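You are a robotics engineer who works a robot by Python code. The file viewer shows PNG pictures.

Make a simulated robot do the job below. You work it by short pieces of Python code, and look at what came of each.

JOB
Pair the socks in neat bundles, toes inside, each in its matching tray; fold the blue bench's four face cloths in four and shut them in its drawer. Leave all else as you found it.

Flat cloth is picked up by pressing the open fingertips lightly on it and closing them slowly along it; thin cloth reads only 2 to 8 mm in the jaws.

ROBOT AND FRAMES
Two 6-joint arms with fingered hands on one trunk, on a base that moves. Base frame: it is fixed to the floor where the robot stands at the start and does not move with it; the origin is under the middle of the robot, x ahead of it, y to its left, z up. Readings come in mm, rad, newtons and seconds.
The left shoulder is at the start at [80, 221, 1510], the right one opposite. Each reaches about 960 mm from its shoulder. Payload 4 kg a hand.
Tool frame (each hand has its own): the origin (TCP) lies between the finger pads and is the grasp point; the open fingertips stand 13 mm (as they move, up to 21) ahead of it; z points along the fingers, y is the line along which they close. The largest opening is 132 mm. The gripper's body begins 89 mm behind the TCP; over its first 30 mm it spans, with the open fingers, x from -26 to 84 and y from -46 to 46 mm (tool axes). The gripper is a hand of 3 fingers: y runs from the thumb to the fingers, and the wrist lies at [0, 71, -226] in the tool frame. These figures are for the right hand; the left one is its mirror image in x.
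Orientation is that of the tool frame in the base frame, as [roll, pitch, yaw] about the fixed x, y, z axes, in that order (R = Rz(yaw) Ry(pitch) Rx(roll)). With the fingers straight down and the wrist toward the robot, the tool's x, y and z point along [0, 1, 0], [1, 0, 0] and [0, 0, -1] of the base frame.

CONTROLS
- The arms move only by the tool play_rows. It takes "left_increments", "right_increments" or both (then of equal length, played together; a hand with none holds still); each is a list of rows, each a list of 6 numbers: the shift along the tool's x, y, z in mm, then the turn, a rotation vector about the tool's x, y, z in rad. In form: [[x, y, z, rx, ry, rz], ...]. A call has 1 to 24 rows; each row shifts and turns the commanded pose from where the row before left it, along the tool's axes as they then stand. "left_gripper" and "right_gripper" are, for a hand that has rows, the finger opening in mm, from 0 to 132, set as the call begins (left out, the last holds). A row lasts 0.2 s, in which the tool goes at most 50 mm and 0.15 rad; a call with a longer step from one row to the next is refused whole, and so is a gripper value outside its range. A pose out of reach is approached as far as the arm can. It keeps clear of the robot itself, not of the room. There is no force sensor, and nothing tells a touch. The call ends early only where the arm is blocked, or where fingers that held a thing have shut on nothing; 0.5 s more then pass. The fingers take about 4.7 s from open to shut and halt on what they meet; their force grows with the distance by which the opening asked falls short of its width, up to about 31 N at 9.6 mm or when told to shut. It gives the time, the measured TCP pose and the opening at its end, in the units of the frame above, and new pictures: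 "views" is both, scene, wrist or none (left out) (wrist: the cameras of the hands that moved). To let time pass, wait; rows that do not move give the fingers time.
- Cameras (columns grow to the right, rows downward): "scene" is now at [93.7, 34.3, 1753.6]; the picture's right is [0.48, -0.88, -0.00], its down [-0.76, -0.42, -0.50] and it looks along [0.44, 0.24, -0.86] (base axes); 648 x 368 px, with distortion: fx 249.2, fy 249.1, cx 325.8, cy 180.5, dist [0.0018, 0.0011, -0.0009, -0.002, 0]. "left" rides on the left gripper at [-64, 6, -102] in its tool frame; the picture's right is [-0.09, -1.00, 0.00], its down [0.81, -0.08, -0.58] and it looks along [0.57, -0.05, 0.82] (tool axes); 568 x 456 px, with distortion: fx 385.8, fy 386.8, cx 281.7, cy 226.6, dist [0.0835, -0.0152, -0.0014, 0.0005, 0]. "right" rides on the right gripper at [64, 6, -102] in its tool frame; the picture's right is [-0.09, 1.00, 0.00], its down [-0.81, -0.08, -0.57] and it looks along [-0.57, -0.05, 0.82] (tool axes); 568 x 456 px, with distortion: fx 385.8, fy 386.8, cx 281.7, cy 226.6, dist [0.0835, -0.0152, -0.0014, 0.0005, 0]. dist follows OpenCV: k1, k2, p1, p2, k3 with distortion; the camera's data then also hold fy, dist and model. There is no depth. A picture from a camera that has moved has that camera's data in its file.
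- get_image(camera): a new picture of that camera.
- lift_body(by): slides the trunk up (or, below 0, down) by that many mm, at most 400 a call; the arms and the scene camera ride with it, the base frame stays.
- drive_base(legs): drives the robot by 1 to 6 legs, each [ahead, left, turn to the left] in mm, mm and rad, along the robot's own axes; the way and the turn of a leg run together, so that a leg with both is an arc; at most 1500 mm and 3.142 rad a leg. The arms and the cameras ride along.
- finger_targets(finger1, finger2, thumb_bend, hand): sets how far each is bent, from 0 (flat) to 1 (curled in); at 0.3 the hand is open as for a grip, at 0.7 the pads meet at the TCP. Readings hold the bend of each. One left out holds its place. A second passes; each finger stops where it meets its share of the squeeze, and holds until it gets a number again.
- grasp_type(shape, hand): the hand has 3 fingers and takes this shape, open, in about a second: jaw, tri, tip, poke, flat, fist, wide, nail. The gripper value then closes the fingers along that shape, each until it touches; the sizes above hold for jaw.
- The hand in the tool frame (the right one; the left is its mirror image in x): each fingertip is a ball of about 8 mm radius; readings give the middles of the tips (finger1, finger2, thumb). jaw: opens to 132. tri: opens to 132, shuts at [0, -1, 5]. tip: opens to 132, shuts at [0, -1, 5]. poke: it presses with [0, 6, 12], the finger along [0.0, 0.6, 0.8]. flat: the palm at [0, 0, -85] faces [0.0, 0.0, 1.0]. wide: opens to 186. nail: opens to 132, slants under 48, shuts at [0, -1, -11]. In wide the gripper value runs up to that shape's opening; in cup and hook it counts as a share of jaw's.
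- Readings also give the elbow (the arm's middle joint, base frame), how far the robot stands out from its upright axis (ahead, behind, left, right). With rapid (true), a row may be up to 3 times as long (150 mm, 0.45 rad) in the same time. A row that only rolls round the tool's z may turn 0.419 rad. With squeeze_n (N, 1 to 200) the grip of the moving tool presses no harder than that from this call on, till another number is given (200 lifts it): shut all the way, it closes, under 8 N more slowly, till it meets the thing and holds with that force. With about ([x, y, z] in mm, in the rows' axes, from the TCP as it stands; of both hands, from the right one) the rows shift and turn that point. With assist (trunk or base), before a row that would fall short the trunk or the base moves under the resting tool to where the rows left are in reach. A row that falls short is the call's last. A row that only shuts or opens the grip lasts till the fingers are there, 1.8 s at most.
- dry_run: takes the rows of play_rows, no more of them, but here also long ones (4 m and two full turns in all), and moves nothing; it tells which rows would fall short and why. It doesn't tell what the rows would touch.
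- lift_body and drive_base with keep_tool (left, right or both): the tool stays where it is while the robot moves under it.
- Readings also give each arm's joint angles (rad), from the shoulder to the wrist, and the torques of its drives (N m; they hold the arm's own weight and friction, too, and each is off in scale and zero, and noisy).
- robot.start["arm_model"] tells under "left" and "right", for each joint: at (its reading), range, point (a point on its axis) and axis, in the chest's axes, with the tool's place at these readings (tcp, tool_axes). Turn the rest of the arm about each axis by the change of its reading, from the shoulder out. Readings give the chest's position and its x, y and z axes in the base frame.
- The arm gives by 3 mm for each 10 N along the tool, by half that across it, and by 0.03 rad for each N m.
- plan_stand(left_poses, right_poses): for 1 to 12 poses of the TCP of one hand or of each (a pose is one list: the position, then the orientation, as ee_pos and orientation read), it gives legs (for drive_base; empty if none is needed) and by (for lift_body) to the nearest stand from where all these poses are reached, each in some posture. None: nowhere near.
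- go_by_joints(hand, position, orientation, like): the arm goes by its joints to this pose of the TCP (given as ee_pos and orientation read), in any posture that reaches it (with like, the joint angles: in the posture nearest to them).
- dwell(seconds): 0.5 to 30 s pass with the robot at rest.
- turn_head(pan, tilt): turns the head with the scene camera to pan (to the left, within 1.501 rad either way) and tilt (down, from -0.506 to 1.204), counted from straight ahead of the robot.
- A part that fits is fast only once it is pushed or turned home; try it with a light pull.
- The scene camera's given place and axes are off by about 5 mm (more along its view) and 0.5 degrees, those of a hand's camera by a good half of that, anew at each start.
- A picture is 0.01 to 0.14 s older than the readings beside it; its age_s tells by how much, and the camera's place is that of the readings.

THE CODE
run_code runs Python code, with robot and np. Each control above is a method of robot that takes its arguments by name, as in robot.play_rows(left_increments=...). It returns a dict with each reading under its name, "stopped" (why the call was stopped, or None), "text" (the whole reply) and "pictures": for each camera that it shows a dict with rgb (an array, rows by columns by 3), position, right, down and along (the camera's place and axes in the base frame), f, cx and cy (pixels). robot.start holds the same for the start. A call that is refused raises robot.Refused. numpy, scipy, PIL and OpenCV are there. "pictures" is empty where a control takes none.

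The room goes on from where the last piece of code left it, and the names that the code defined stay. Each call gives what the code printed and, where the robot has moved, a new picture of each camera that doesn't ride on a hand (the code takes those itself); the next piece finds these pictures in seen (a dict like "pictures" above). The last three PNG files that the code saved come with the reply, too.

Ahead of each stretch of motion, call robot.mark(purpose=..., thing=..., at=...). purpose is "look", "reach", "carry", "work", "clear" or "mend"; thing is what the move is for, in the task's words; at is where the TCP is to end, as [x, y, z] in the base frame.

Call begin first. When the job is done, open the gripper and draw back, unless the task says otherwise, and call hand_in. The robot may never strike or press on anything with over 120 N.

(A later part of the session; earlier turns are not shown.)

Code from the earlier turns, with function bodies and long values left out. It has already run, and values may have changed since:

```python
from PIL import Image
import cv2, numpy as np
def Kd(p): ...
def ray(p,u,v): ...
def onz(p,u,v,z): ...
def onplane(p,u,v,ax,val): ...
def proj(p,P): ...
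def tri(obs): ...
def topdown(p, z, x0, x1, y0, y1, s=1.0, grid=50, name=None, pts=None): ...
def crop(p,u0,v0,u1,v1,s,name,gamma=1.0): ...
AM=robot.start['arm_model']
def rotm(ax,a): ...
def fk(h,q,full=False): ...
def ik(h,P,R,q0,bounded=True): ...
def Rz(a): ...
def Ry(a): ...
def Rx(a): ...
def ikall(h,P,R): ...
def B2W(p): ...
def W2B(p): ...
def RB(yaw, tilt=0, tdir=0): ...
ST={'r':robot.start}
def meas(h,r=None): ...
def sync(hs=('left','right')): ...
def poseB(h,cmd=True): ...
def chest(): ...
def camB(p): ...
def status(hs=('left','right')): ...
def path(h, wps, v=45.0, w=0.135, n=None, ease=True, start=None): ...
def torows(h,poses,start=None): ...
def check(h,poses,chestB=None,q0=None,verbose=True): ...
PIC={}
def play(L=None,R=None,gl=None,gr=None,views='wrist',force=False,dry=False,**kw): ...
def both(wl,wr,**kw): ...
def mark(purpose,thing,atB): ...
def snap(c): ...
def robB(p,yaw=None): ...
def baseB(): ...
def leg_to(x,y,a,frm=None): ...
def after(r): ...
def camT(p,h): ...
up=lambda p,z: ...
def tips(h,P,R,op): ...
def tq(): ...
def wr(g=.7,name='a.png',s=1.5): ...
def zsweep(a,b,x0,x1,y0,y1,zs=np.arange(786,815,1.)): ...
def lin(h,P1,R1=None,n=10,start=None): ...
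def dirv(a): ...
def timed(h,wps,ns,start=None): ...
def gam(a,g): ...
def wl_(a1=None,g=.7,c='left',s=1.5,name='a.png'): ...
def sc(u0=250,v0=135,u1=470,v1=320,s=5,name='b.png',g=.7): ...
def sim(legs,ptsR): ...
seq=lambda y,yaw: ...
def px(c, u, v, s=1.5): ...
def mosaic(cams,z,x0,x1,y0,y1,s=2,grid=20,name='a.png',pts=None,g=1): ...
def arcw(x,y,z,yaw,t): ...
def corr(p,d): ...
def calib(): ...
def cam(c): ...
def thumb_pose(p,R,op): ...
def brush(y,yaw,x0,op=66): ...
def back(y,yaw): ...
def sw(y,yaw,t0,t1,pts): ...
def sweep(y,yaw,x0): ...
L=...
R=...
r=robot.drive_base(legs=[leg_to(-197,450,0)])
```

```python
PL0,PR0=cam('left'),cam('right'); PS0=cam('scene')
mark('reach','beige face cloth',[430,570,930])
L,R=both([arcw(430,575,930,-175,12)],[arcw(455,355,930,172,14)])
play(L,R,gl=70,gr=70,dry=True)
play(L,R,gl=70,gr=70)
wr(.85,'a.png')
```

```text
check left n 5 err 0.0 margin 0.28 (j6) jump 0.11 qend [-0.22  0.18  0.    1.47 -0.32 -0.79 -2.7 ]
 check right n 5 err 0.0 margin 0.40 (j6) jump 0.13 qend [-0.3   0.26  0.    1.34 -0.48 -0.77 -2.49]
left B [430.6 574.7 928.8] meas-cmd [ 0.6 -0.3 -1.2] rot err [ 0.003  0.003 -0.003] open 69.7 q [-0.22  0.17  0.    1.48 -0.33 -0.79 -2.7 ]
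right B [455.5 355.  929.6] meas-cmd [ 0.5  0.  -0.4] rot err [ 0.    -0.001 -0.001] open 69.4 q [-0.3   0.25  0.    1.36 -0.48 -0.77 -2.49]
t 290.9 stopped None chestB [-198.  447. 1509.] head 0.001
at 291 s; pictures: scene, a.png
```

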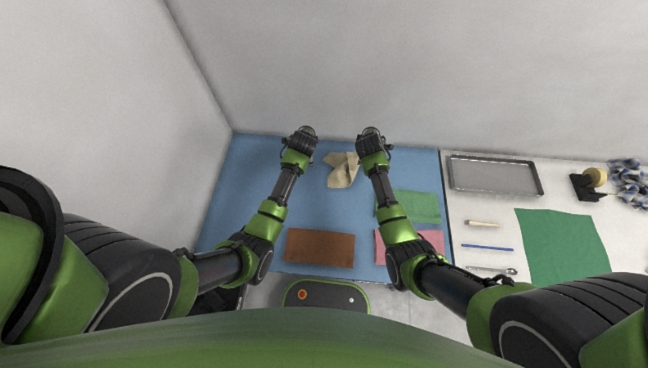

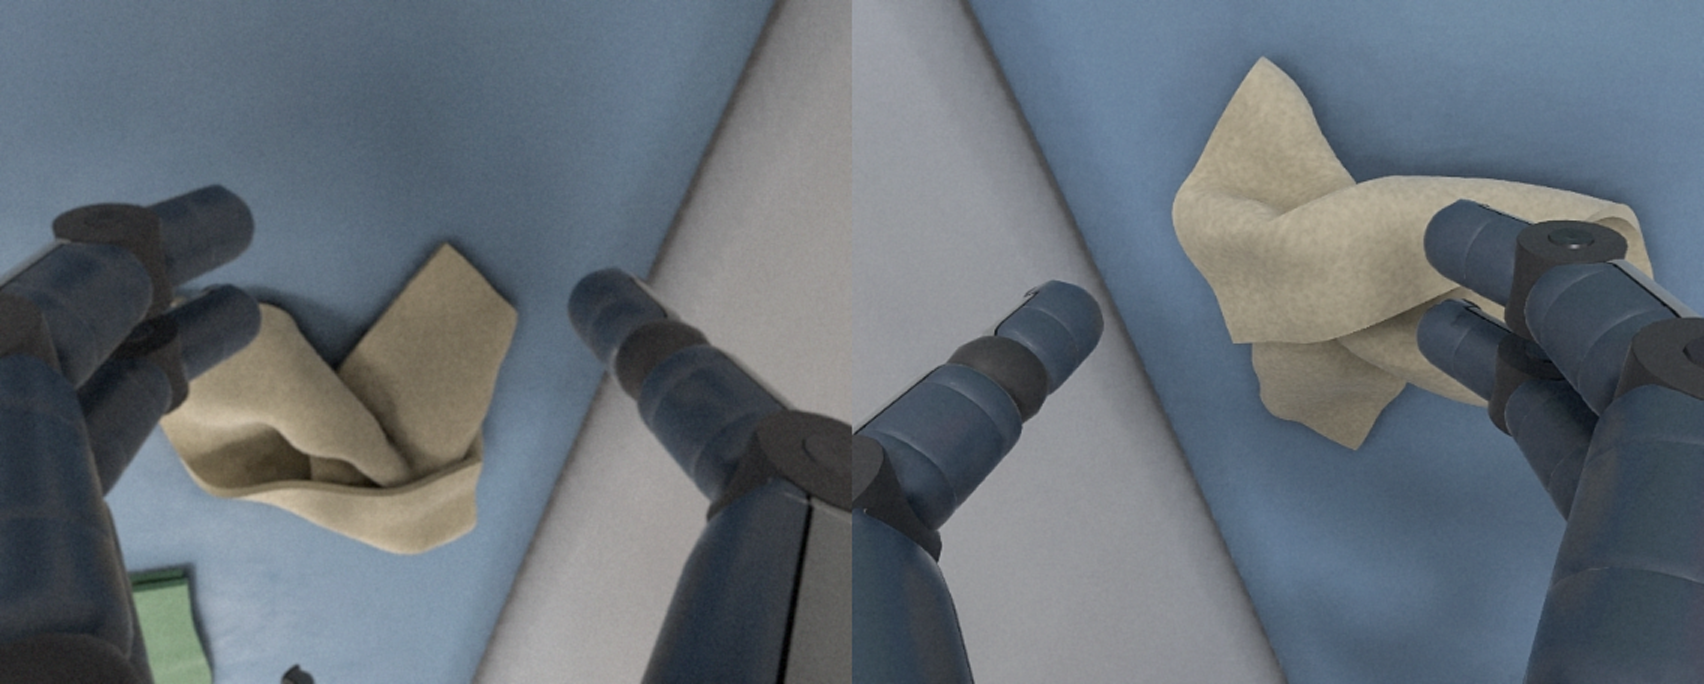

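```python
status()
snap('left');snap('right');snap('scene')
PL1,PR1,PS1=cam('left'),cam('right'),cam('scene')
crop(PL1,90,140,370,390,4,'a.png',gamma=.8)
crop(PR1,190,20,550,320,3.5,'b.png',gamma=1.0)
crop(PS1,315,140,375,200,14,'c.png',gamma=1.0)
print('B',tri([(PL1,*px('left',482,461)),(PR1,*px('right',1233,343))]))
print('C',tri([(PL1,*px('left',446,242)),(PR1,*px('right',1355,450))]))
print('A',tri([(PL0,*px('left',440,363)),(PR0,*px('right',1232,389))]))
print('A onz',onz(PL0,*px('left',440,363),803),onz(PR0,*px('right',1232,389),803))
```

```text
left B [430.6 574.7 928.8] meas-cmd [ 0.6 -0.3 -1.2] rot err [ 0.003  0.003 -0.003] open 69.7 q [-0.22  0.17  0.    1.48 -0.33 -0.79 -2.7 ]
right B [455.5 355.  929.6] meas-cmd [ 0.5  0.  -0.4] rot err [ 0.    -0.001 -0.001] open 69.4 q [-0.3   0.25  0.    1.36 -0.48 -0.77 -2.49]
t 290.9 stopped None chestB [-198.  447. 1509.] head 0.001
B (array([509.645, 425.64 , 839.699]), [array([0.8, 0.3]), array([ 0.9, -0.3])])
C (array([478.098, 529.227, 803.135]), [array([0.6, 0.1]), array([ 0.5, -0.1])])
A (array([345.141, 492.042, 802.849]), [array([0.8, 0.2]), array([ 0.8, -0.2])])
A onz [344.418 492.294 803.   ] [345.778 492.065 803.   ]
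at 291 s; pictures: a.png, b.png, c.png
```

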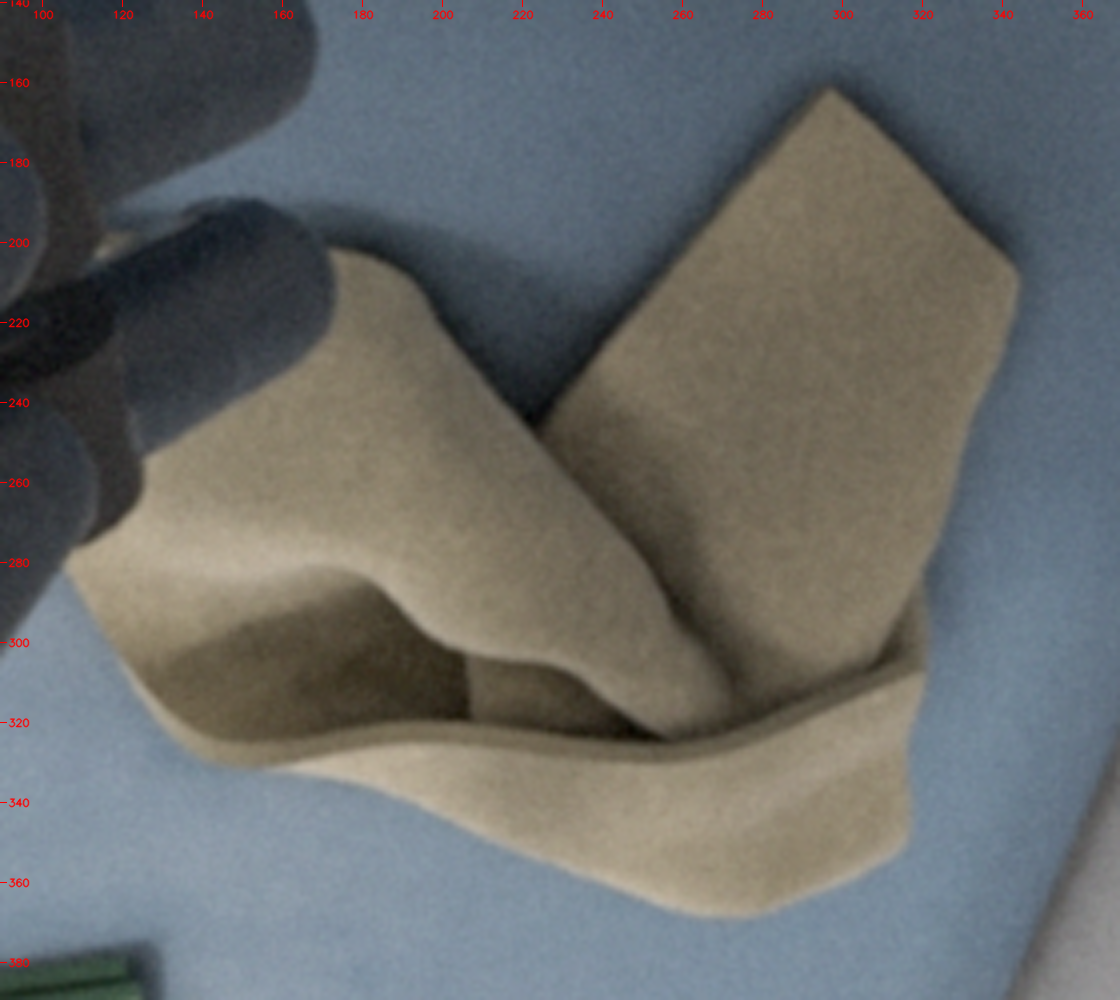

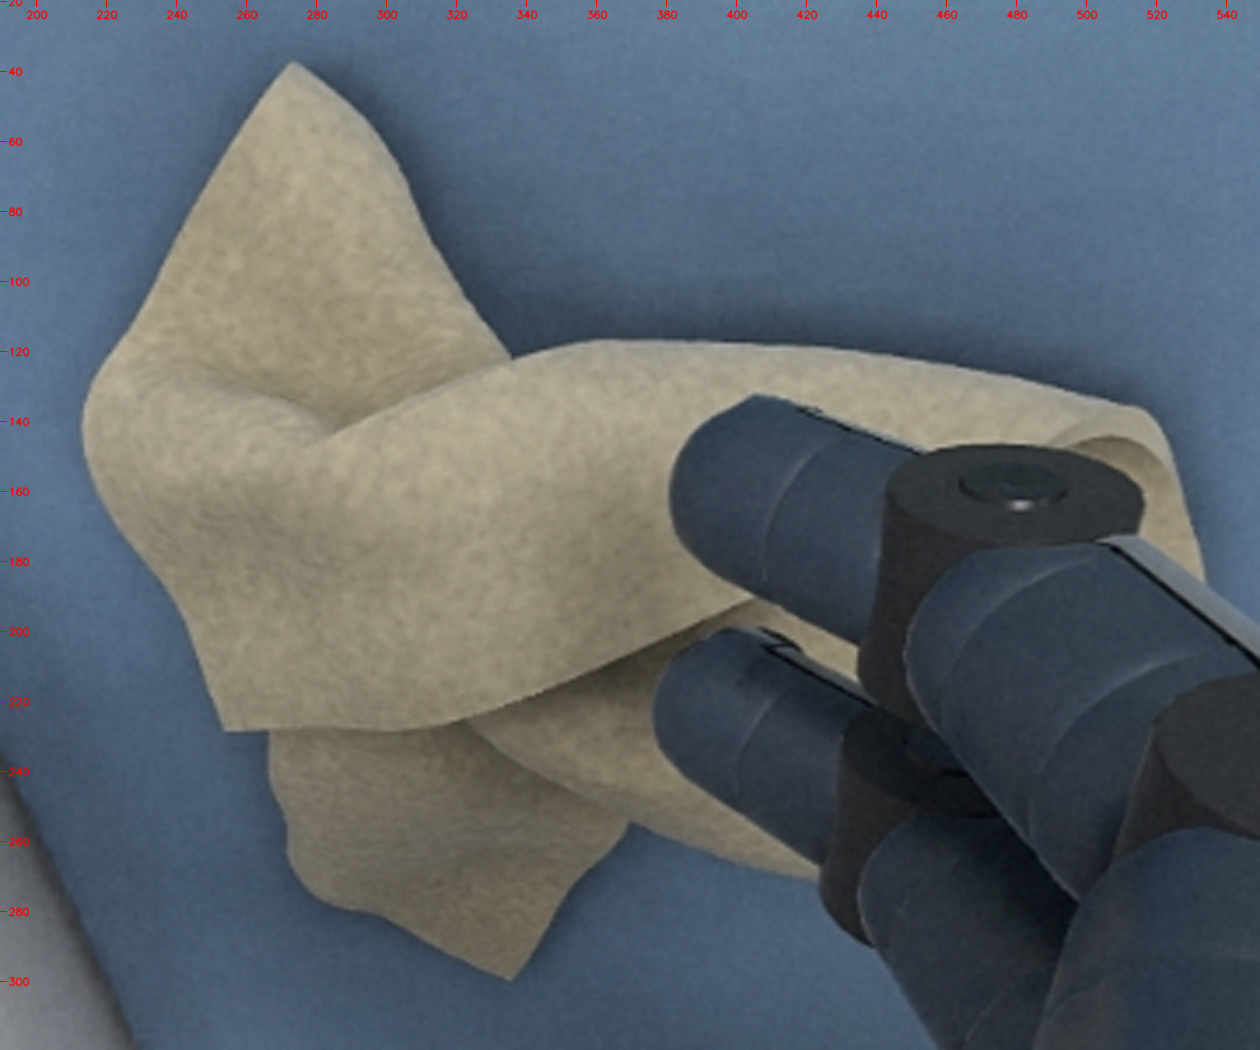

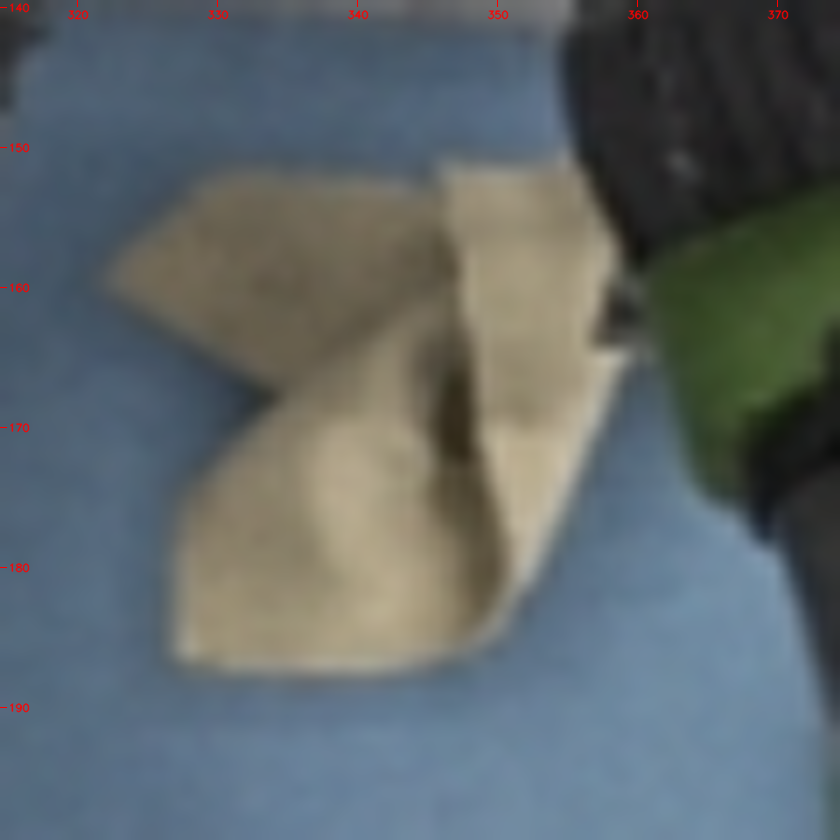

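```python
def curve3(c1,pts1,c2,pts2):
    p2=np.array(pts2,float); s=np.r_[0,np.cumsum(np.linalg.norm(np.diff(p2,axis=0),axis=1))]
    ss=np.linspace(0,s[-1],300); d=np.c_[np.interp(ss,s,p2[:,0]),np.interp(ss,s,p2[:,1])]
    for u,v in pts1:
        best=min(((np.abs(np.array(e)).sum(),X) for X,e in (tri([(c1,u,v),(c2,a,b)]) for a,b in d)),key=lambda t:t[0])
        print((u,v),np.round(best[1],1),round(best[0],1))
print('edge AB'); curve3(PL1,[(320,307),(300,314),(280,323),(260,329),(240,329),(220,327),(205,325)],PR1,[(254,228),(280,228),(300,229),(320,226),(340,219),(360,210),(380,201),(400,192),(406,190)])
print('edge 2'); 
for (u,v) in [(317,330),(317,350)]:
    o,r=ray(PL1,u,v); print([ (z,np.round(o+r*(z-o[2])/r[2]),np.round(proj(PR1,o+r*(z-o[2])/r[2])[0])) for z in (825,835,845,855)])
print('ridge under flap');curve3(PL1,[(262,297),(250,275),(235,258)],PR1,[(324,226),(340,240),(370,255),(400,265),(424,271)])
print('C edge'); print(tri([(PL1,343,208),(PR1,274,270)]))
print('A left edge');  print([np.round(onz(PL0,*px('left',u,v),803)) for u,v in [(440,363),(480,365),(520,368),(430,400),(423,440)]])
print([np.round(onz(PR0,*px('right',u,v),803)) for u,v in [(1232,389),(1180,398),(1135,404),(1218,345),(1200,295)]])
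print(np.array(AM['right']['range']))
```

```text
edge AB
(320, 307) [508.1 425.8 839.4] 0.0
(300, 314) [491.4 423.6 843.5] 0.1
(280, 323) [475.2 420.9 848.7] 0.1
(260, 329) [460.5 417.2 850.1] 0.2
(240, 329) [446.7 414.  846.6] 0.0
(220, 327) [432.9 411.  841.2] 0.0
(205, 325) [422.5 408.9 836.9] 0.0
edge 2
[(825, array([521., 380., 825.]), array([225., 155.])), (835, array([515., 393., 835.]), array([235., 181.])), (845, array([509., 406., 845.]), array([245., 207.])), (855, array([503., 419., 855.]), array([255., 234.]))]
[(825, array([527., 352., 825.]), array([199., 111.])), (835, array([521., 366., 835.]), array([211., 140.])), (845, array([515., 380., 845.]), array([222., 170.])), (855, array([508., 395., 855.]), array([234., 200.]))]
ridge under flap
(262, 297) [461.8 434.8 835.6] 0.0
(250, 275) [451.8 451.  829.4] 0.0
(235, 258) [440.3 463.2 825. ] 0.2
C edge
(array([521.927, 493.778, 804.51 ]), [array([1.8, 0.5]), array([ 1.6, -0.6])])
A left edge
[array([344., 492., 803.]), array([366., 495., 803.]), array([387., 496., 803.]), array([345., 466., 803.]), array([348., 436., 803.])]
[array([346., 492., 803.]), array([375., 496., 803.]), array([401., 497., 803.]), array([347., 463., 803.]), array([350., 434., 803.])]
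[[-1.867  1.867]
 [-1.152  2.164]
 [ 0.     0.   ]
 [ 0.035  2.566]
 [-2.862  2.862]
 [-2.007  2.007]
 [-3.002  3.002]]
at 291 s; pictures: none, as the robot has not moved
```

```python
print(W2B(ST['r']['chest position']))
def seq(h,wps,start): 
    return path(h,wps,start=start)
RG=RB(95,35,-75)
print('axes',np.round(RG,2)); print([np.round(t) for t in tips('right',np.array([497,409,845.]),RG,40)], 'wrist',np.round(np.array([497,409,845.])+RG@[0,71,-226]))
qR=ST['r']['right_joint angles']; qL=ST['r']['left_joint angles']
for cb in [(-180,545,1399,0),(-170,545,1399,0),(-160,545,1409,0),(-160,530,1399,0)]:
    print(cb)
    s0=(np.array([470,450,930.]),RB(172,14))
    w,m,q=check('right',seq('right',[(np.array([497,450,890.]),RG)],s0),cb,qR)
    w,m,q=check('right',seq('right',[(np.array([497,440,850.]),RG),(np.array([497,409,845.]),RG)],(np.array([497,450,890.]),RG)),cb,q)
    w,m,q=check('right',seq('right',[(np.array([490,395,880.]),RB(85,20,-50)),arcw(430,320,900,30,15)],(np.array([497,409,845.]),RG)),cb,q)
    w,m,q=check('right',seq('right',[arcw(420,370,1100,0,20),arcw(490,380,1085,0,20),arcw(365,380,957,0,25),arcw(215,380,830,0,30)],arcw(430,320,900,30,15)),cb,q)
    w,m,q=check('left',seq('left',[arcw(365,470,900,-178,5),arcw(365,470,813,-178,0),arcw(420,560,1100,-178,20),arcw(490,580,1085,-178,20),arcw(365,580,957,-178,25),arcw(215,580,830,-178,30)],arcw(330,700,930,-175,10)),cb,qL)
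```

```text
[-198.417  447.324 1509.2  ]
axes [[-0.99 -0.04  0.15]
 [-0.12  0.82 -0.55]
 [-0.1  -0.56 -0.82]]
[array([485., 428., 824.]), array([508., 431., 826.]), array([499., 383., 858.])] wrist [461. 593. 990.]
(-180, 545, 1399, 0)
 check right n 12 err 11.9 margin 0.18 (j3) jump 0.32 qend [-0.5   0.95  0.    0.21 -1.17 -1.73 -0.96]
 check right n 2 err 22.5 margin 0.18 (j3) jump 0.07 qend [-0.44  0.89  0.    0.21 -1.19 -1.64 -0.91]
 check right n 12 err 40.8 margin 0.00 (j5) jump 0.35 qend [-0.05  0.36  0.    1.47 -0.37 -2.01 -0.6 ]
 check right n 20 err 136.9 margin 0.00 (j5) jump 0.24 qend [-0.21 -0.29  0.    2.06  0.04 -1.94  0.22]
 check left n 34 err 0.0 margin 0.21 (j6) jump 0.59 qend [-0.92 -0.38  0.    1.93 -1.16 -0.98 -1.77]
(-170, 545, 1399, 0)
 check right n 12 err 6.9 margin 0.18 (j3) jump 0.43 qend [-0.51  0.95  0.    0.21 -1.17 -1.76 -0.96]
 check right n 2 err 17.7 margin 0.18 (j3) jump 0.07 qend [-0.45  0.88  0.    0.21 -1.19 -1.66 -0.91]
 check right n 12 err 43.3 margin 0.00 (j5) jump 0.46 qend [-0.05  0.32  0.    1.52 -0.37 -2.01 -0.6 ]
 check right n 20 err 138.1 margin 0.00 (j5) jump 0.23 qend [-0.22 -0.32  0.    2.08  0.04 -1.94  0.23]
 check left n 34 err 0.0 margin 0.21 (j6) jump 0.62 qend [-0.95 -0.4   0.    1.94 -1.17 -1.   -1.74]
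(-160, 545, 1409, 0)
 check right n 12 err 5.3 margin 0.18 (j3) jump 0.34 qend [-0.52  0.93  0.    0.21 -1.16 -1.76 -0.94]
 check right n 2 err 16.4 margin 0.18 (j3) jump 0.07 qend [-0.46  0.86  0.    0.21 -1.18 -1.67 -0.89]
 check right n 12 err 40.5 margin 0.00 (j5) jump 0.49 qend [-0.05  0.29  0.    1.53 -0.37 -2.01 -0.59]
 check right n 20 err 135.0 margin 0.00 (j5) jump 0.22 qend [-0.23 -0.35  0.    2.08  0.04 -1.9   0.24]
 check left n 34 err 0.0 margin 0.22 (j6) jump 0.62 qend [-0.99 -0.41  0.    1.91 -1.2  -1.03 -1.69]
(-160, 530, 1399, 0)
 check right n 12 err 6.3 margin 0.18 (j3) jump 0.45 qend [-0.54  0.95  0.    0.21 -1.15 -1.78 -0.95]
 check right n 2 err 16.9 margin 0.18 (j3) jump 0.07 qend [-0.48  0.88  0.    0.21 -1.17 -1.69 -0.9 ]
 check right n 12 err 47.3 margin 0.00 (j5) jump 0.49 qend [-0.08  0.28  0.    1.57 -0.36 -2.01 -0.57]
 check right n 20 err 139.0 margin 0.00 (j5) jump 0.22 qend [-0.28 -0.33  0.    2.1   0.05 -1.93  0.3 ]
 check left n 34 err 0.0 margin 0.18 (j6) jump 0.66 qend [-0.95 -0.45  0.    1.97 -1.18 -1.   -1.73]
at 291 s; pictures: none, as the robot has not moved
```

```python
def chain(h,wps,start,cb,q0,verbose=True):
    s=path(h,wps,start=start); return check(h,s,cb,q0,verbose)[2]
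for RT,name in [(RB(-80,35,-65),'a'),(RB(-72,38,-55),'b')]:
  print(name,np.round(RT,2)); print([np.round(t) for t in tips('right',np.array([493,408,845.]),RT,40)], 'wrist',np.round(np.array([493,408,845.])+RT@[0,71,-226]))
  for cb in [(-170,545,1509,0),(-150,545,1509,0),(-180,545,1469,0)]:
    print(cb)
    s0=(np.array([470,450,930.]),RB(172,14))
    q=chain('right',[arcw(470,450,925,90,20),arcw(475,450,915,0,28),(np.array([493,450,890.]),RT)],s0,cb,qR)
    q=chain('right',[(np.array([493,440,850.]),RT),(np.array([493,408,845.]),RT)],(np.array([493,450,890.]),RT),cb,q)
    q=chain('right',[(np.array([490,395,880.]),RB(-95,20,-50)),arcw(430,320,900,-150,15)],(np.array([493,408,845.]),RT),cb,q)
    q=chain('right',[arcw(420,350,1100,-155,20),arcw(490,350,1085,-155,20),arcw(365,350,957,-155,25),arcw(215,350,830,-155,30)],arcw(430,320,900,-150,15),cb,q)
    q=chain('left',[arcw(365,470,900,-178,5),arcw(365,470,813,-178,0),arcw(420,550,1100,-178,20),arcw(490,550,1085,-178,20),arcw(365,550,957,-178,25),arcw(215,550,830,-178,30)],arcw(330,700,930,-175,10),cb,qL)
```

```text
a [[ 0.97  0.1   0.24]
 [ 0.22 -0.83 -0.52]
 [ 0.15  0.55 -0.82]]
[array([509., 385., 858.]), array([485., 380., 855.]), array([491., 430., 826.])] wrist [ 445.  467. 1069.]
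(-170, 545, 1509, 0)
 check right n 34 err 0.0 margin 0.20 (j5) jump 0.17 qend [-0.33  0.59  0.    0.77  0.09 -1.21  1.65]
 check right n 2 err 0.0 margin 0.47 (j3) jump 0.27 qend [-0.26  0.63  0.    0.56  0.11 -1.05  1.55]
 check right n 12 err 0.0 margin 0.65 (j3) jump 0.15 qend [ 0.1   0.07  0.    1.51  0.58 -0.8   2.23]
 check right n 20 err 0.0 margin 0.34 (j6) jump 0.30 qend [ 0.02 -0.53  0.    1.69  1.63 -0.3   1.16]
 check left n 34 err 0.0 margin 0.35 (j6) jump 0.35 qend [-1.02 -0.25  0.    1.49 -1.36 -0.98 -1.38]
(-150, 545, 1509, 0)
 check right n 34 err 0.0 margin 0.16 (j5) jump 0.17 qend [-0.34  0.51  0.    0.91  0.09 -1.27  1.67]
 check right n 2 err 0.0 margin 0.68 (j3) jump 0.20 qend [-0.27  0.52  0.    0.75  0.11 -1.13  1.57]
 check right n 12 err 0.0 margin 0.77 (j6) jump 0.13 qend [ 0.1   0.02  0.    1.57  0.57 -0.81  2.24]
 check right n 20 err 0.0 margin 0.34 (j6) jump 0.33 qend [ 0.03 -0.58  0.    1.71  1.71 -0.3   1.07]
 check left n 34 err 0.0 margin 0.37 (j6) jump 0.40 qend [-1.09 -0.28  0.    1.51 -1.35 -1.04 -1.36]
(-180, 545, 1469, 0)
 check right n 34 err 0.0 margin 0.10 (j5) jump 0.16 qend [-0.33  0.59  0.    0.9   0.09 -1.33  1.66]
 check right n 2 err 0.0 margin 0.69 (j3) jump 0.18 qend [-0.26  0.59  0.    0.76  0.1  -1.2   1.57]
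 check right n 12 err 0.0 margin 0.69 (j6) jump 0.12 qend [ 0.09  0.09  0.    1.6   0.52 -0.89  2.32]
 check right n 20 err 0.0 margin 0.30 (j6) jump 0.22 qend [ 0.02 -0.56  0.    1.83  1.25 -0.31  1.55]
 check left n 34 err 0.0 margin 0.29 (j6) jump 0.43 qend [-0.99 -0.28  0.    1.64 -1.29 -0.98 -1.53]
b [[ 0.92  0.19  0.35]
 [ 0.36 -0.78 -0.5 ]
 [ 0.18  0.59 -0.79]]
[array([511., 388., 860.]), array([489., 379., 855.]), array([489., 429., 825.])] wrist [ 427.  466. 1065.]
(-170, 545, 1509, 0)
 check right n 33 err 0.0 margin 0.20 (j5) jump 0.17 qend [-0.34  0.52  0.    0.88  0.07 -1.23  1.52]
 check right n 2 err 0.0 margin 0.63 (j3) jump 0.21 qend [-0.27  0.54  0.    0.71  0.09 -1.08  1.43]
 check right n 13 err 0.0 margin 0.73 (j3) jump 0.09 qend [ 0.1   0.07  0.    1.51  0.58 -0.8   2.23]
 check right n 20 err 0.0 margin 0.34 (j6) jump 0.30 qend [ 0.02 -0.53  0.    1.69  1.63 -0.3   1.16]
 check left n 34 err 0.0 margin 0.35 (j6) jump 0.35 qend [-1.02 -0.25  0.    1.49 -1.36 -0.98 -1.38]
(-150, 545, 1509, 0)
 check right n 33 err 0.0 margin 0.16 (j5) jump 0.17 qend [-0.35  0.45  0.    1.    0.06 -1.27  1.53]
 check right n 2 err 0.0 margin 0.79 (j3) jump 0.18 qend [-0.28  0.45  0.    0.85  0.08 -1.14  1.44]
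 check right n 13 err 0.0 margin 0.77 (j6) jump 0.09 qend [ 0.1   0.02  0.    1.57  0.57 -0.81  2.24]
 check right n 20 err 0.0 margin 0.34 (j6) jump 0.33 qend [ 0.03 -0.58  0.    1.71  1.71 -0.3   1.07]
 check left n 34 err 0.0 margin 0.37 (j6) jump 0.40 qend [-1.09 -0.28  0.    1.51 -1.35 -1.04 -1.36]
(-180, 545, 1469, 0)
 check right n 33 err 0.0 margin 0.10 (j5) jump 0.16 qend [-0.34  0.53  0.    0.99  0.06 -1.34  1.52]
 check right n 2 err 0.0 margin 0.79 (j5) jump 0.16 qend [-0.26  0.52  0.    0.87  0.08 -1.22  1.43]
 check right n 13 err 0.0 margin 0.69 (j6) jump 0.09 qend [ 0.09  0.09  0.    1.6   0.52 -0.89  2.32]
 check right n 20 err 0.0 margin 0.30 (j6) jump 0.22 qend [ 0.02 -0.56  0.    1.83  1.25 -0.31  1.55]
 check left n 34 err 0.0 margin 0.29 (j6) jump 0.43 qend [-0.99 -0.28  0.    1.64 -1.29 -0.98 -1.53]
at 291 s; pictures: none, as the robot has not moved
```

```python
mark('reach','beige face cloth',[493,450,885])
r=robot.drive_base(legs=[leg_to(-175,540,0)]); after(r)
RT=RB(-72,38,-55)
R=path('right',[arcw(478,452,925,90,20),arcw(480,455,912,0,30),(np.array([493,452,885.]),RT)],w=.145)
L=path('left',[arcw(440,650,915,-176,10)],n=len(R))
play(L,R,dry=True)
play(L,R,gl=38,gr=40)
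wr(.85,'a.png')
```

```text
base [-175.797  540.875   -0.002]
left B [454.8 664.3 929.4] meas-cmd [0. 0. 0.] rot err [0. 0. 0.] open 69.7 q [-0.22  0.17  0.    1.48 -0.33 -0.79 -2.7 ]
right B [479.4 444.3 929.6] meas-cmd [0. 0. 0.] rot err [0. 0. 0.] open 69.4 q [-0.3   0.25  0.    1.36 -0.48 -0.77 -2.49]
t 292.9 stopped None chestB [-175.  537. 1509.] head -0.002
 check left n 31 err 0.0 margin 0.30 (j6) jump 0.01 qend [-0.25  0.17  0.    1.45 -0.33 -0.8  -2.68]
 check right n 31 err 0.0 margin 0.25 (j5) jump 0.18 qend [-0.36  0.57  0.    0.79  0.06 -1.18  1.53]
left B [441.1 652.5 914.4] meas-cmd [ 1.1  2.5 -0.6] rot err [-0.003  0.004  0.004] open 37.4 q [-0.25  0.16  0.    1.46 -0.34 -0.81 -2.68]
right B [494.1 454.3 885.6] meas-cmd [1.1 2.3 0.6] rot err [-0.001 -0.    -0.002] open 39.8 q [-0.36  0.56  0.    0.82  0.06 -1.19  1.53]
t 300.7 stopped None chestB [-174.  539. 1509.] head -0.002
at 301 s; pictures: scene, a.png
```

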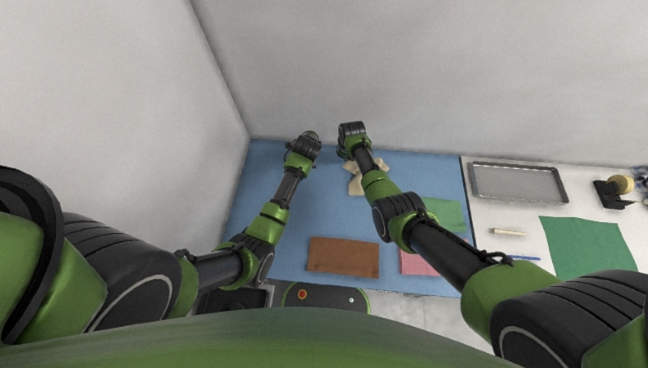

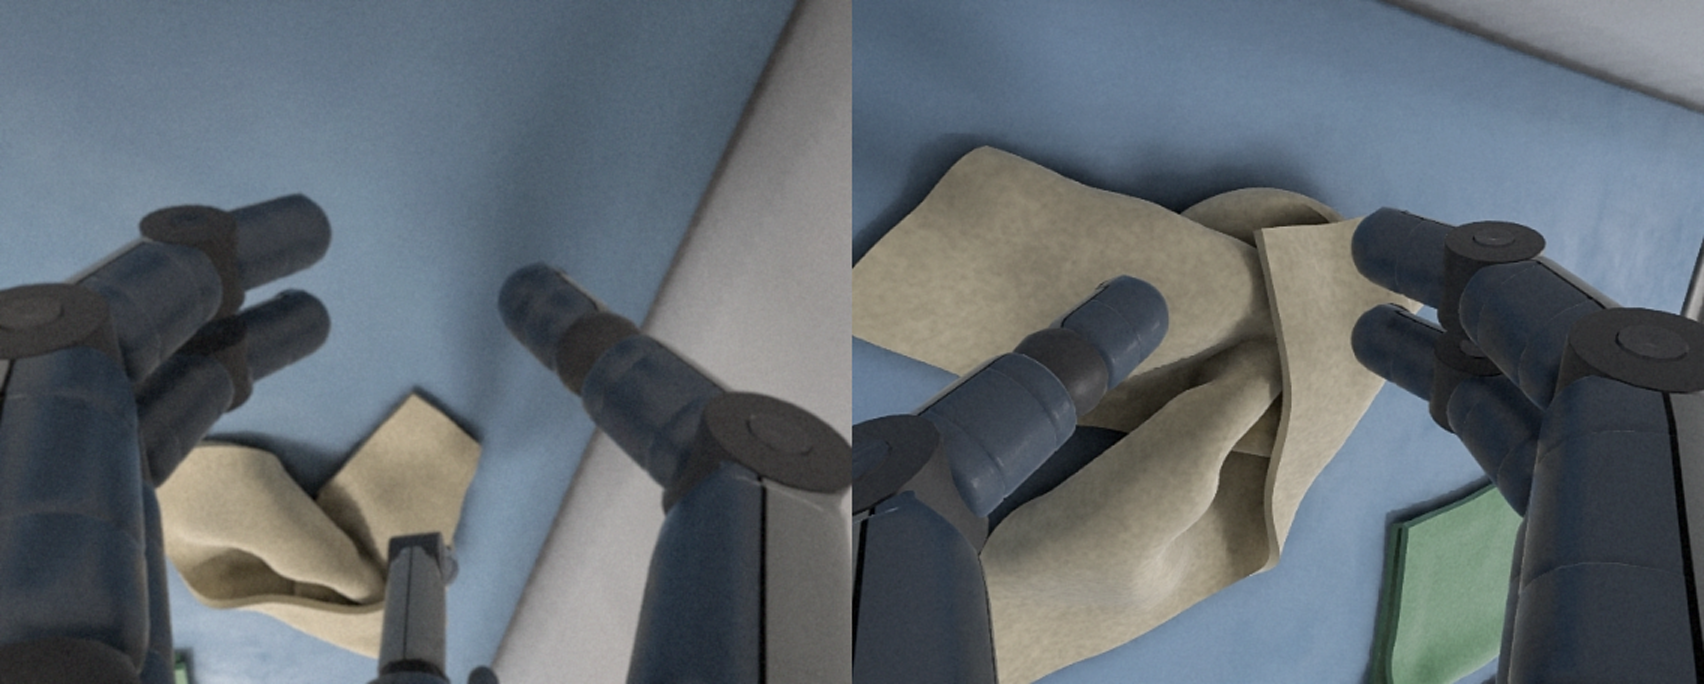

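```python
PL2,PR2=cam('left'),cam('right')
print('B',tri([(PL1,320.5,307),(PR1,254,228),(PR2,*px('right',1263,229))]))
print('Cv',tri([(PL1,343,208),(PL2,*px('left',482,441)),(PR2,*px('right',987,146))]))
print('lobe far edge'); curve3(PR2,[px('right',1100,188),px('right',1180,213),px('right',1250,243)],PL1,[(343,208),(341,225),(333,245),(326,272),(318,290),(308,305)])
print('ridge'); curve3(PR2,[px('right',1245,341),px('right',1200,385),px('right',1150,425)],PL1,[(272,316),(268,305),(258,293),(250,275),(235,258),(215,236)])
im=PIC['right']['rgb'].copy(); s=3
im=cv2.resize(im[80:330,130:430],None,fx=s,fy=s,interpolation=cv2.INTER_CUBIC)
for P,op,col in [([494,440,852],40,(255,0,0)),([494,409,847],40,(0,255,0)),([494,409,847],0,(0,0,255))]:
    for t in tips('right',np.array(P,float),RT,op):
        u,v=proj(PR2,t)[0]; d=np.linalg.norm(t-PR2['position'])
        cv2.circle(im,(int((u-130+.5)*s),int((v-80+.5)*s)),int(8*386/d*s),col,1,cv2.LINE_AA)
Image.fromarray(im).save('b.png')
```

```text
B (array([509.377, 424.755, 839.9  ]), [array([0.9, 1.4]), array([ 0.6, -0.8]), array([-2.3,  0.2])])
Cv (array([524.02 , 488.788, 796.756]), [array([-0.7,  0.4]), array([-0.9,  0.6]), array([-2.6, -3.6])])
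lobe far edge
(165.16666666666666, 125.16666666666667) [515.6 463.5 816.3] 0.0
(218.5, 141.83333333333334) [511.2 443.1 825.1] 0.0
(265.1666666666667, 161.83333333333334) [504.2 420.4 828.9] 0.1
ridge
(261.8333333333333, 227.16666666666666) [470.3 414.2 822.3] 0.0
(231.83333333333334, 256.5) [459.3 434.9 830.4] 0.0
(198.5, 283.1666666666667) [451.7 454.3 837.9] 0.0
at 301 s; pictures: b.png
```

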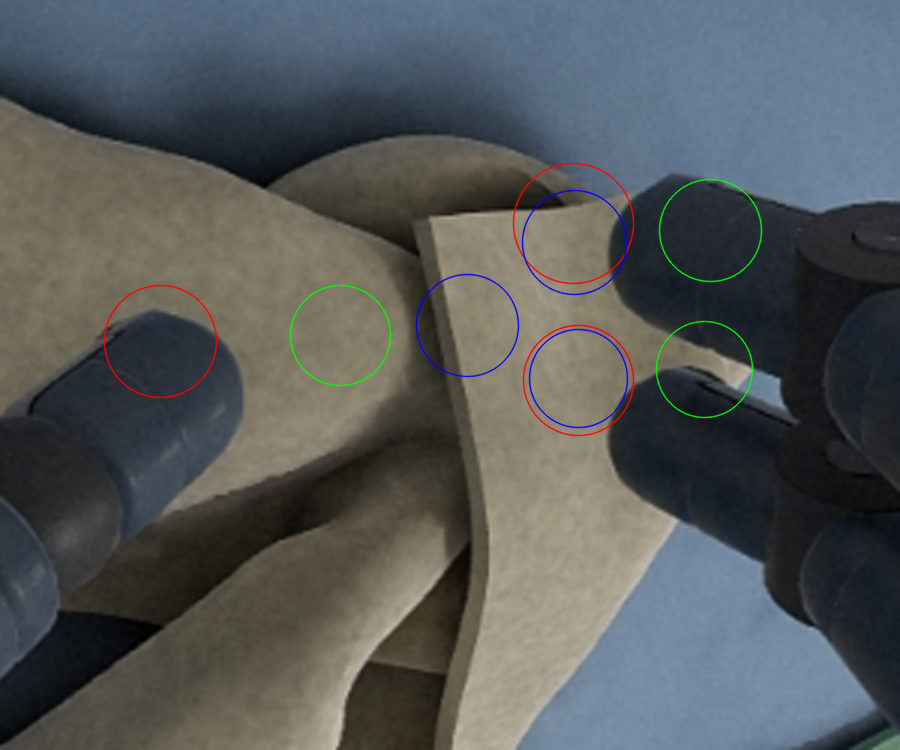

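```python
mark('reach','beige face cloth',[492,402,853])
R=timed('right',[(np.array([492,438,855.]),RT),(np.array([492,418,852.]),RT),(np.array([492,401,852.]),RT)],[3,2,2])
play(R=R); a1=PIC['right']['rgb'].copy()
snap('left'); wr(.85,'a.png')
```

```text
right B [493.  403.1 852.9] meas-cmd [1.  2.1 0.9] rot err [ 0.001 -0.001  0.001] open 39.8 q [-0.27  0.54  0.    0.75  0.08 -1.11  1.43]
t 302.5 stopped None chestB [-174.  539. 1509.] head -0.002
at 303 s; pictures: scene, a.png
```

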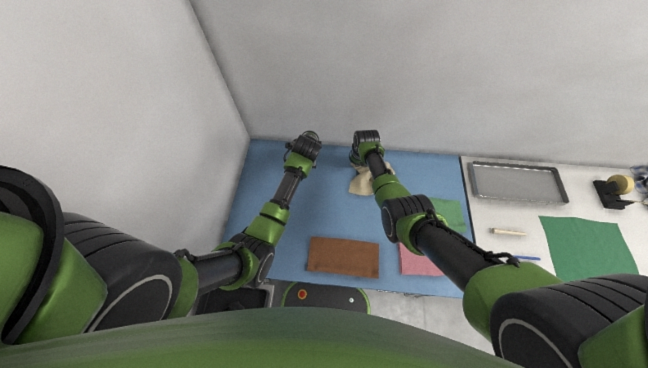

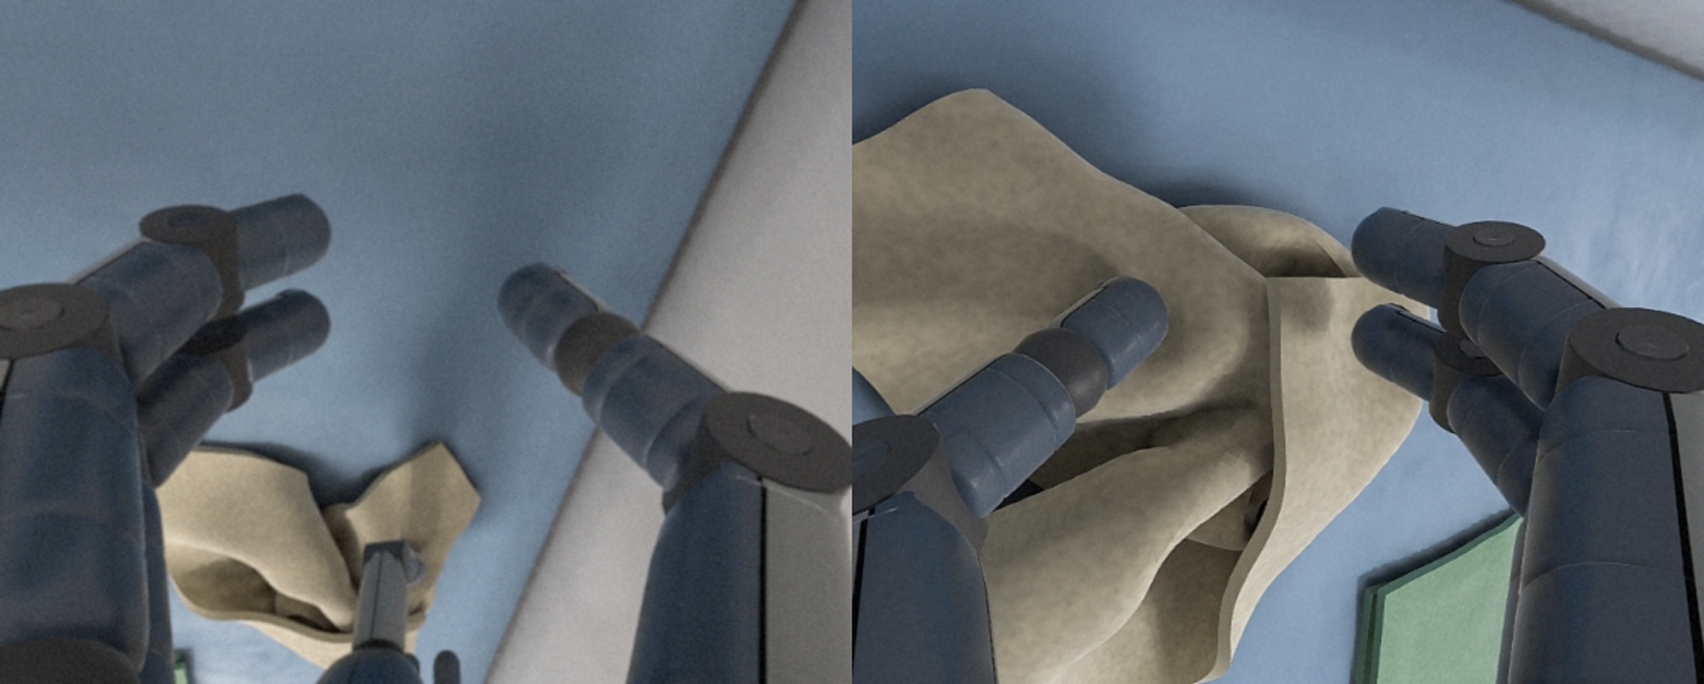

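```python
snap('scene');snap('left');snap('right')
PL3,PR3,PS3=cam('left'),cam('right'),cam('scene')
crop(PL3,150,330,330,456,6,'a.png',gamma=.9)
crop(PR3,150,110,400,400,4,'b.png',gamma=.9)
print('edge'); curve3(PL3,[px('left',352,640),px('left',330,637),px('left',300,627),px('left',270,620)],PR3,[px('right',1280,278),px('right',1284,350),px('right',1285,420),px('right',1287,480),px('right',1270,545),px('right',1238,600),px('right',1232,660)])
o,r=ray(PR3,*px('right',1279,278)); print([np.round(o+r*(z-o[2])/r[2]) for z in (825,830,835,840,845,850)])
print([np.round(t) for t in tips('right',poseB('right',False)[0],RT,40)])
```

```text
edge
(234.5, 426.5) [457.7 386.6 848.2] 0.3
(219.83333333333334, 424.5) [446.2 380.6 842.4] 0.2
(199.83333333333334, 417.8333333333333) [429.8 372.6 830.9] 0.0
(179.83333333333334, 413.1666666666667) [412.7 367.2 822.2] 0.1
[array([497., 378., 825.]), array([498., 382., 830.]), array([499., 385., 835.]), array([500., 389., 840.]), array([501., 393., 845.]), array([502., 396., 850.])]
[array([511., 383., 868.]), array([489., 374., 863.]), array([489., 424., 833.])]
at 303 s; pictures: a.png, b.png
```

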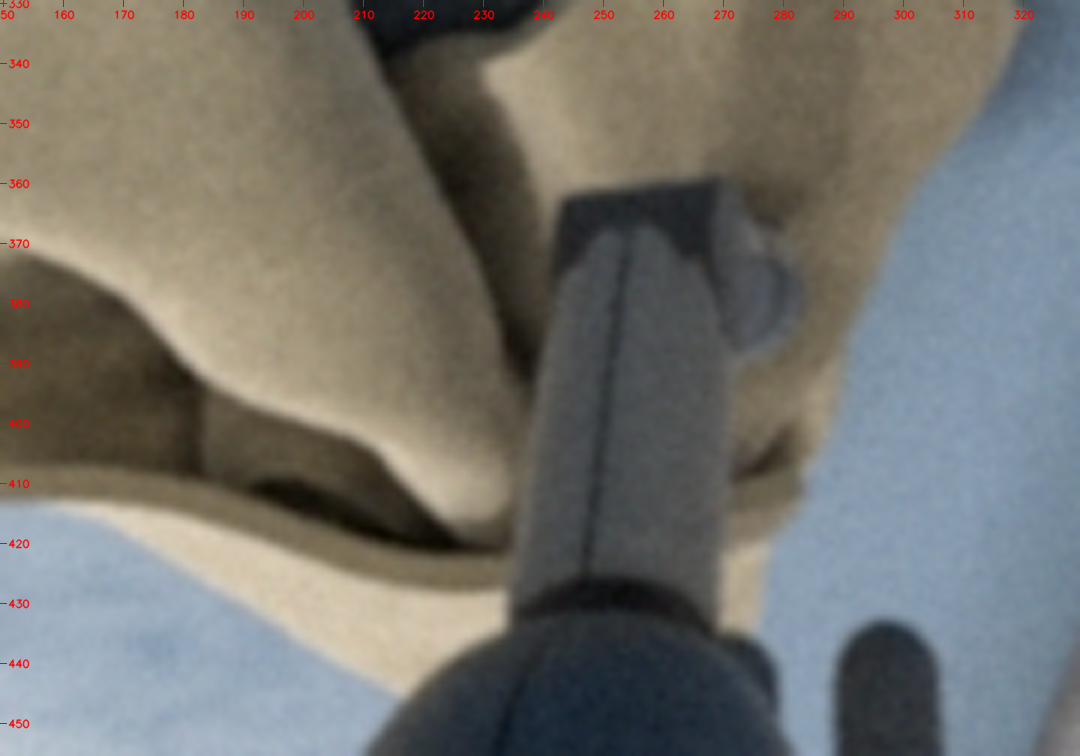

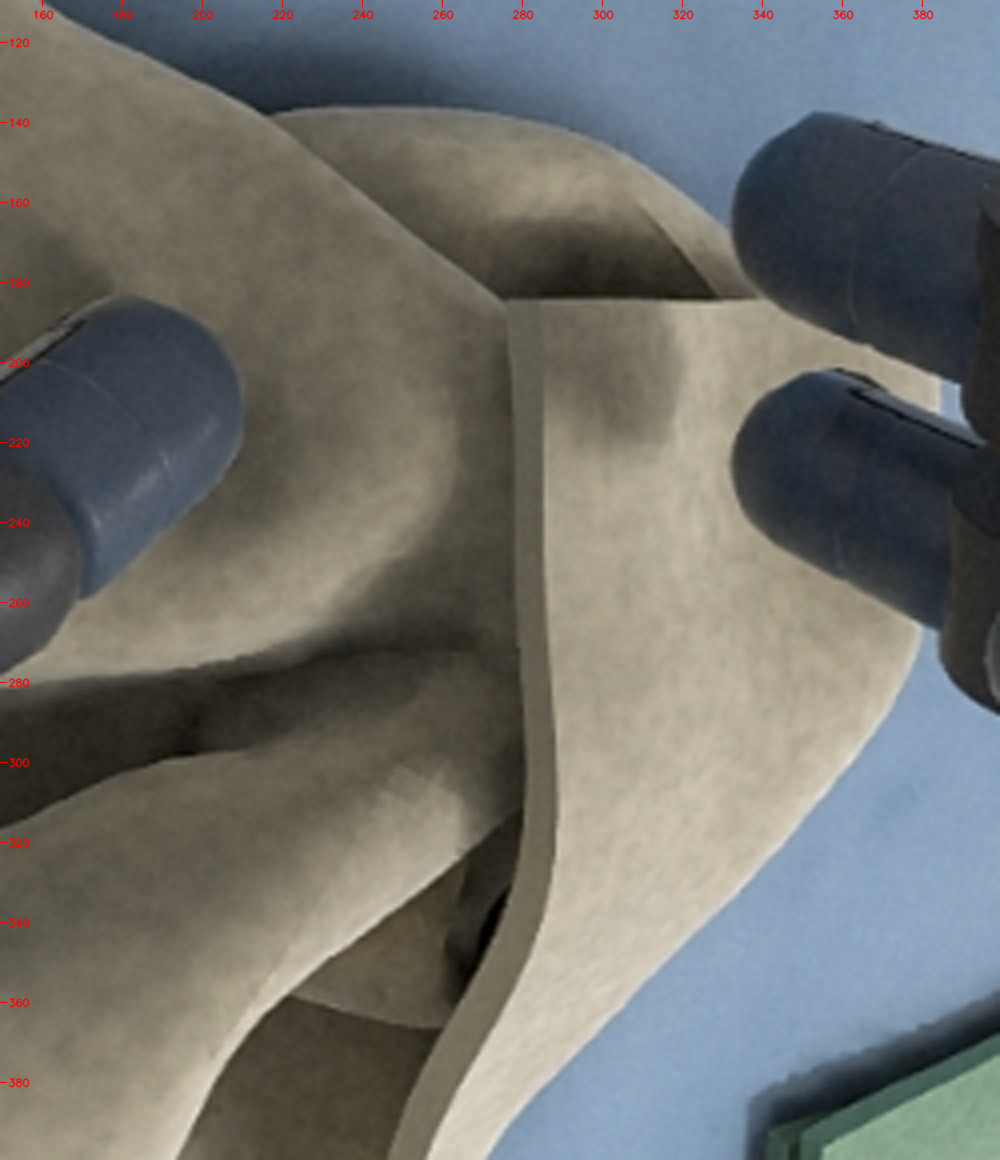

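```python
print('B top',tri([(PL3,283,415),(PR3,285,185)])); print('B low',tri([(PL3,282,409),(PR3,276,185)]))
curve3(PL3,[(272,419),(234,427)],PR3,[(285,185),(285,230),(287,270),(289,310),(286,340),(275,362)])
curve3(PL3,[(272,412),(232,421)],PR3,[(276,185),(278,230),(279,270),(280,310),(276,335),(264,362)])
print('lobe far edge'); curve3(PR3,[(200,130),(230,150),(260,174),(274,184)],PL3,[(320,335),(303,358),(297,375),(290,388),(284,398),(270,410)])
print('lobe near hump'); curve3(PR3,[(160,278),(200,274),(230,262)],PL3,[(230,340),(238,360),(241,385),(243,400)])
```

```text
B top (array([500.054, 391.399, 844.364]), [array([ 0.5, -0.6]), array([1. , 1.6])])
B low (array([499.539, 392.217, 839.81 ]), [array([ 0.2, -0.2]), array([0.4, 0.7])])
(272, 419) [489.  393.  848.2] 0.0
(234, 427) [457.2 387.4 848.9] 0.2
(272, 412) [490.1 391.9 841.7] 0.0
(232, 421) [455.8 387.8 844.1] 0.2
lobe far edge
(200, 130) [515.  412.  817.9] 0.0
(230, 150) [509.4 403.2 824.5] 0.1
(260, 174) [502.3 394.1 831.4] 0.0
(274, 184) [498.7 387.4 831.3] 0.0
lobe near hump
(160, 278) [459.8 423.5 815.3] 0.0
(200, 274) [462.2 410.7 822.1] 0.0
(230, 262) [464.6 396.8 819.6] 0.0
at 303 s; pictures: none, as the robot has not moved
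```

```python
mark('mend','beige face cloth',[481,371,857])
R=timed('right',[(np.array([489,399,861.]),RT),(np.array([482,384,859.]),RT),(np.array([481,371,857.]),RT)],[2,2,2])
play(R=R); snap('left'); wr(.85,'a.png')
print([np.round(t) for t in tips('right',poseB('right',False)[0],RT,40)])
```

```text
right B [482.1 372.4 857.7] meas-cmd [1.1 1.4 0.7] rot err [ 0.001 -0.001  0.001] open 39.8 q [-0.22  0.45  0.    0.91  0.09 -1.18  1.38]
t 304.2 stopped None chestB [-174.  539. 1509.] head -0.002
[array([500., 352., 872.]), array([478., 344., 868.]), array([478., 393., 837.])]
at 304 s; pictures: scene, a.png
```

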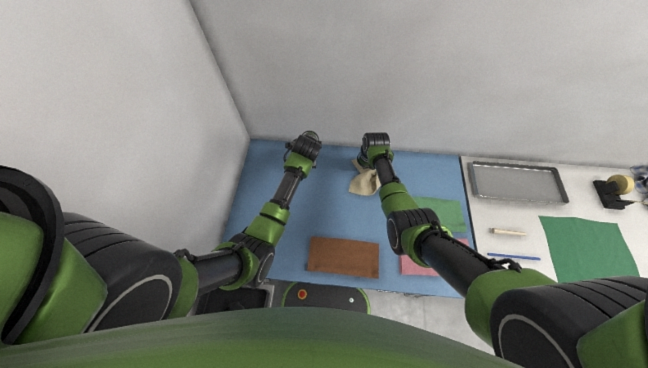

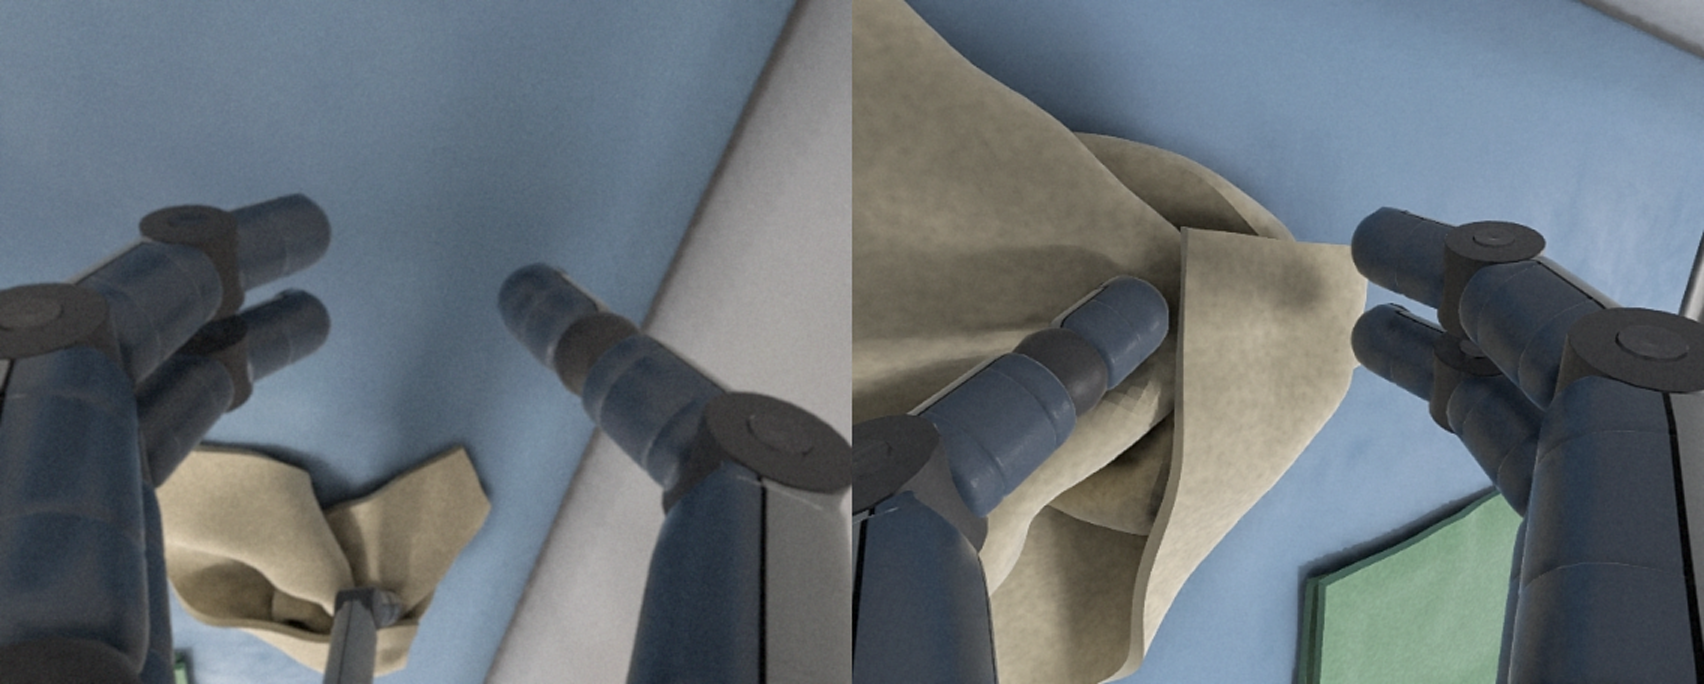

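```python
PL4,PR4=cam('left'),cam('right')
crop(PL4,170,340,320,456,7,'a.png',gamma=.9)
crop(PR4,130,100,370,340,4,'b.png',gamma=.9)
print('B top',tri([(PL4,*px('left',417,625)),(PR4,*px('right',1187,229))]))
curve3(PL4,[px('left',400,628),px('left',380,631),px('left',332,640)],PR4,[px('right',1187,229),px('right',1185,300),px('right',1184,380),px('right',1181,450),px('right',1170,520),px('right',1150,590)])
```

```text
B top (array([497.985, 380.153, 839.722]), [array([ 0.4, -0.3]), array([0.4, 1.1])])
(266.5, 418.5) [487.1 380.4 840.9] 0.1
(253.16666666666666, 420.5) [475.3 379.9 841.3] 0.2
(221.16666666666666, 426.5) [447.5 379.8 843.7] 0.1
at 304 s; pictures: a.png, b.png
```

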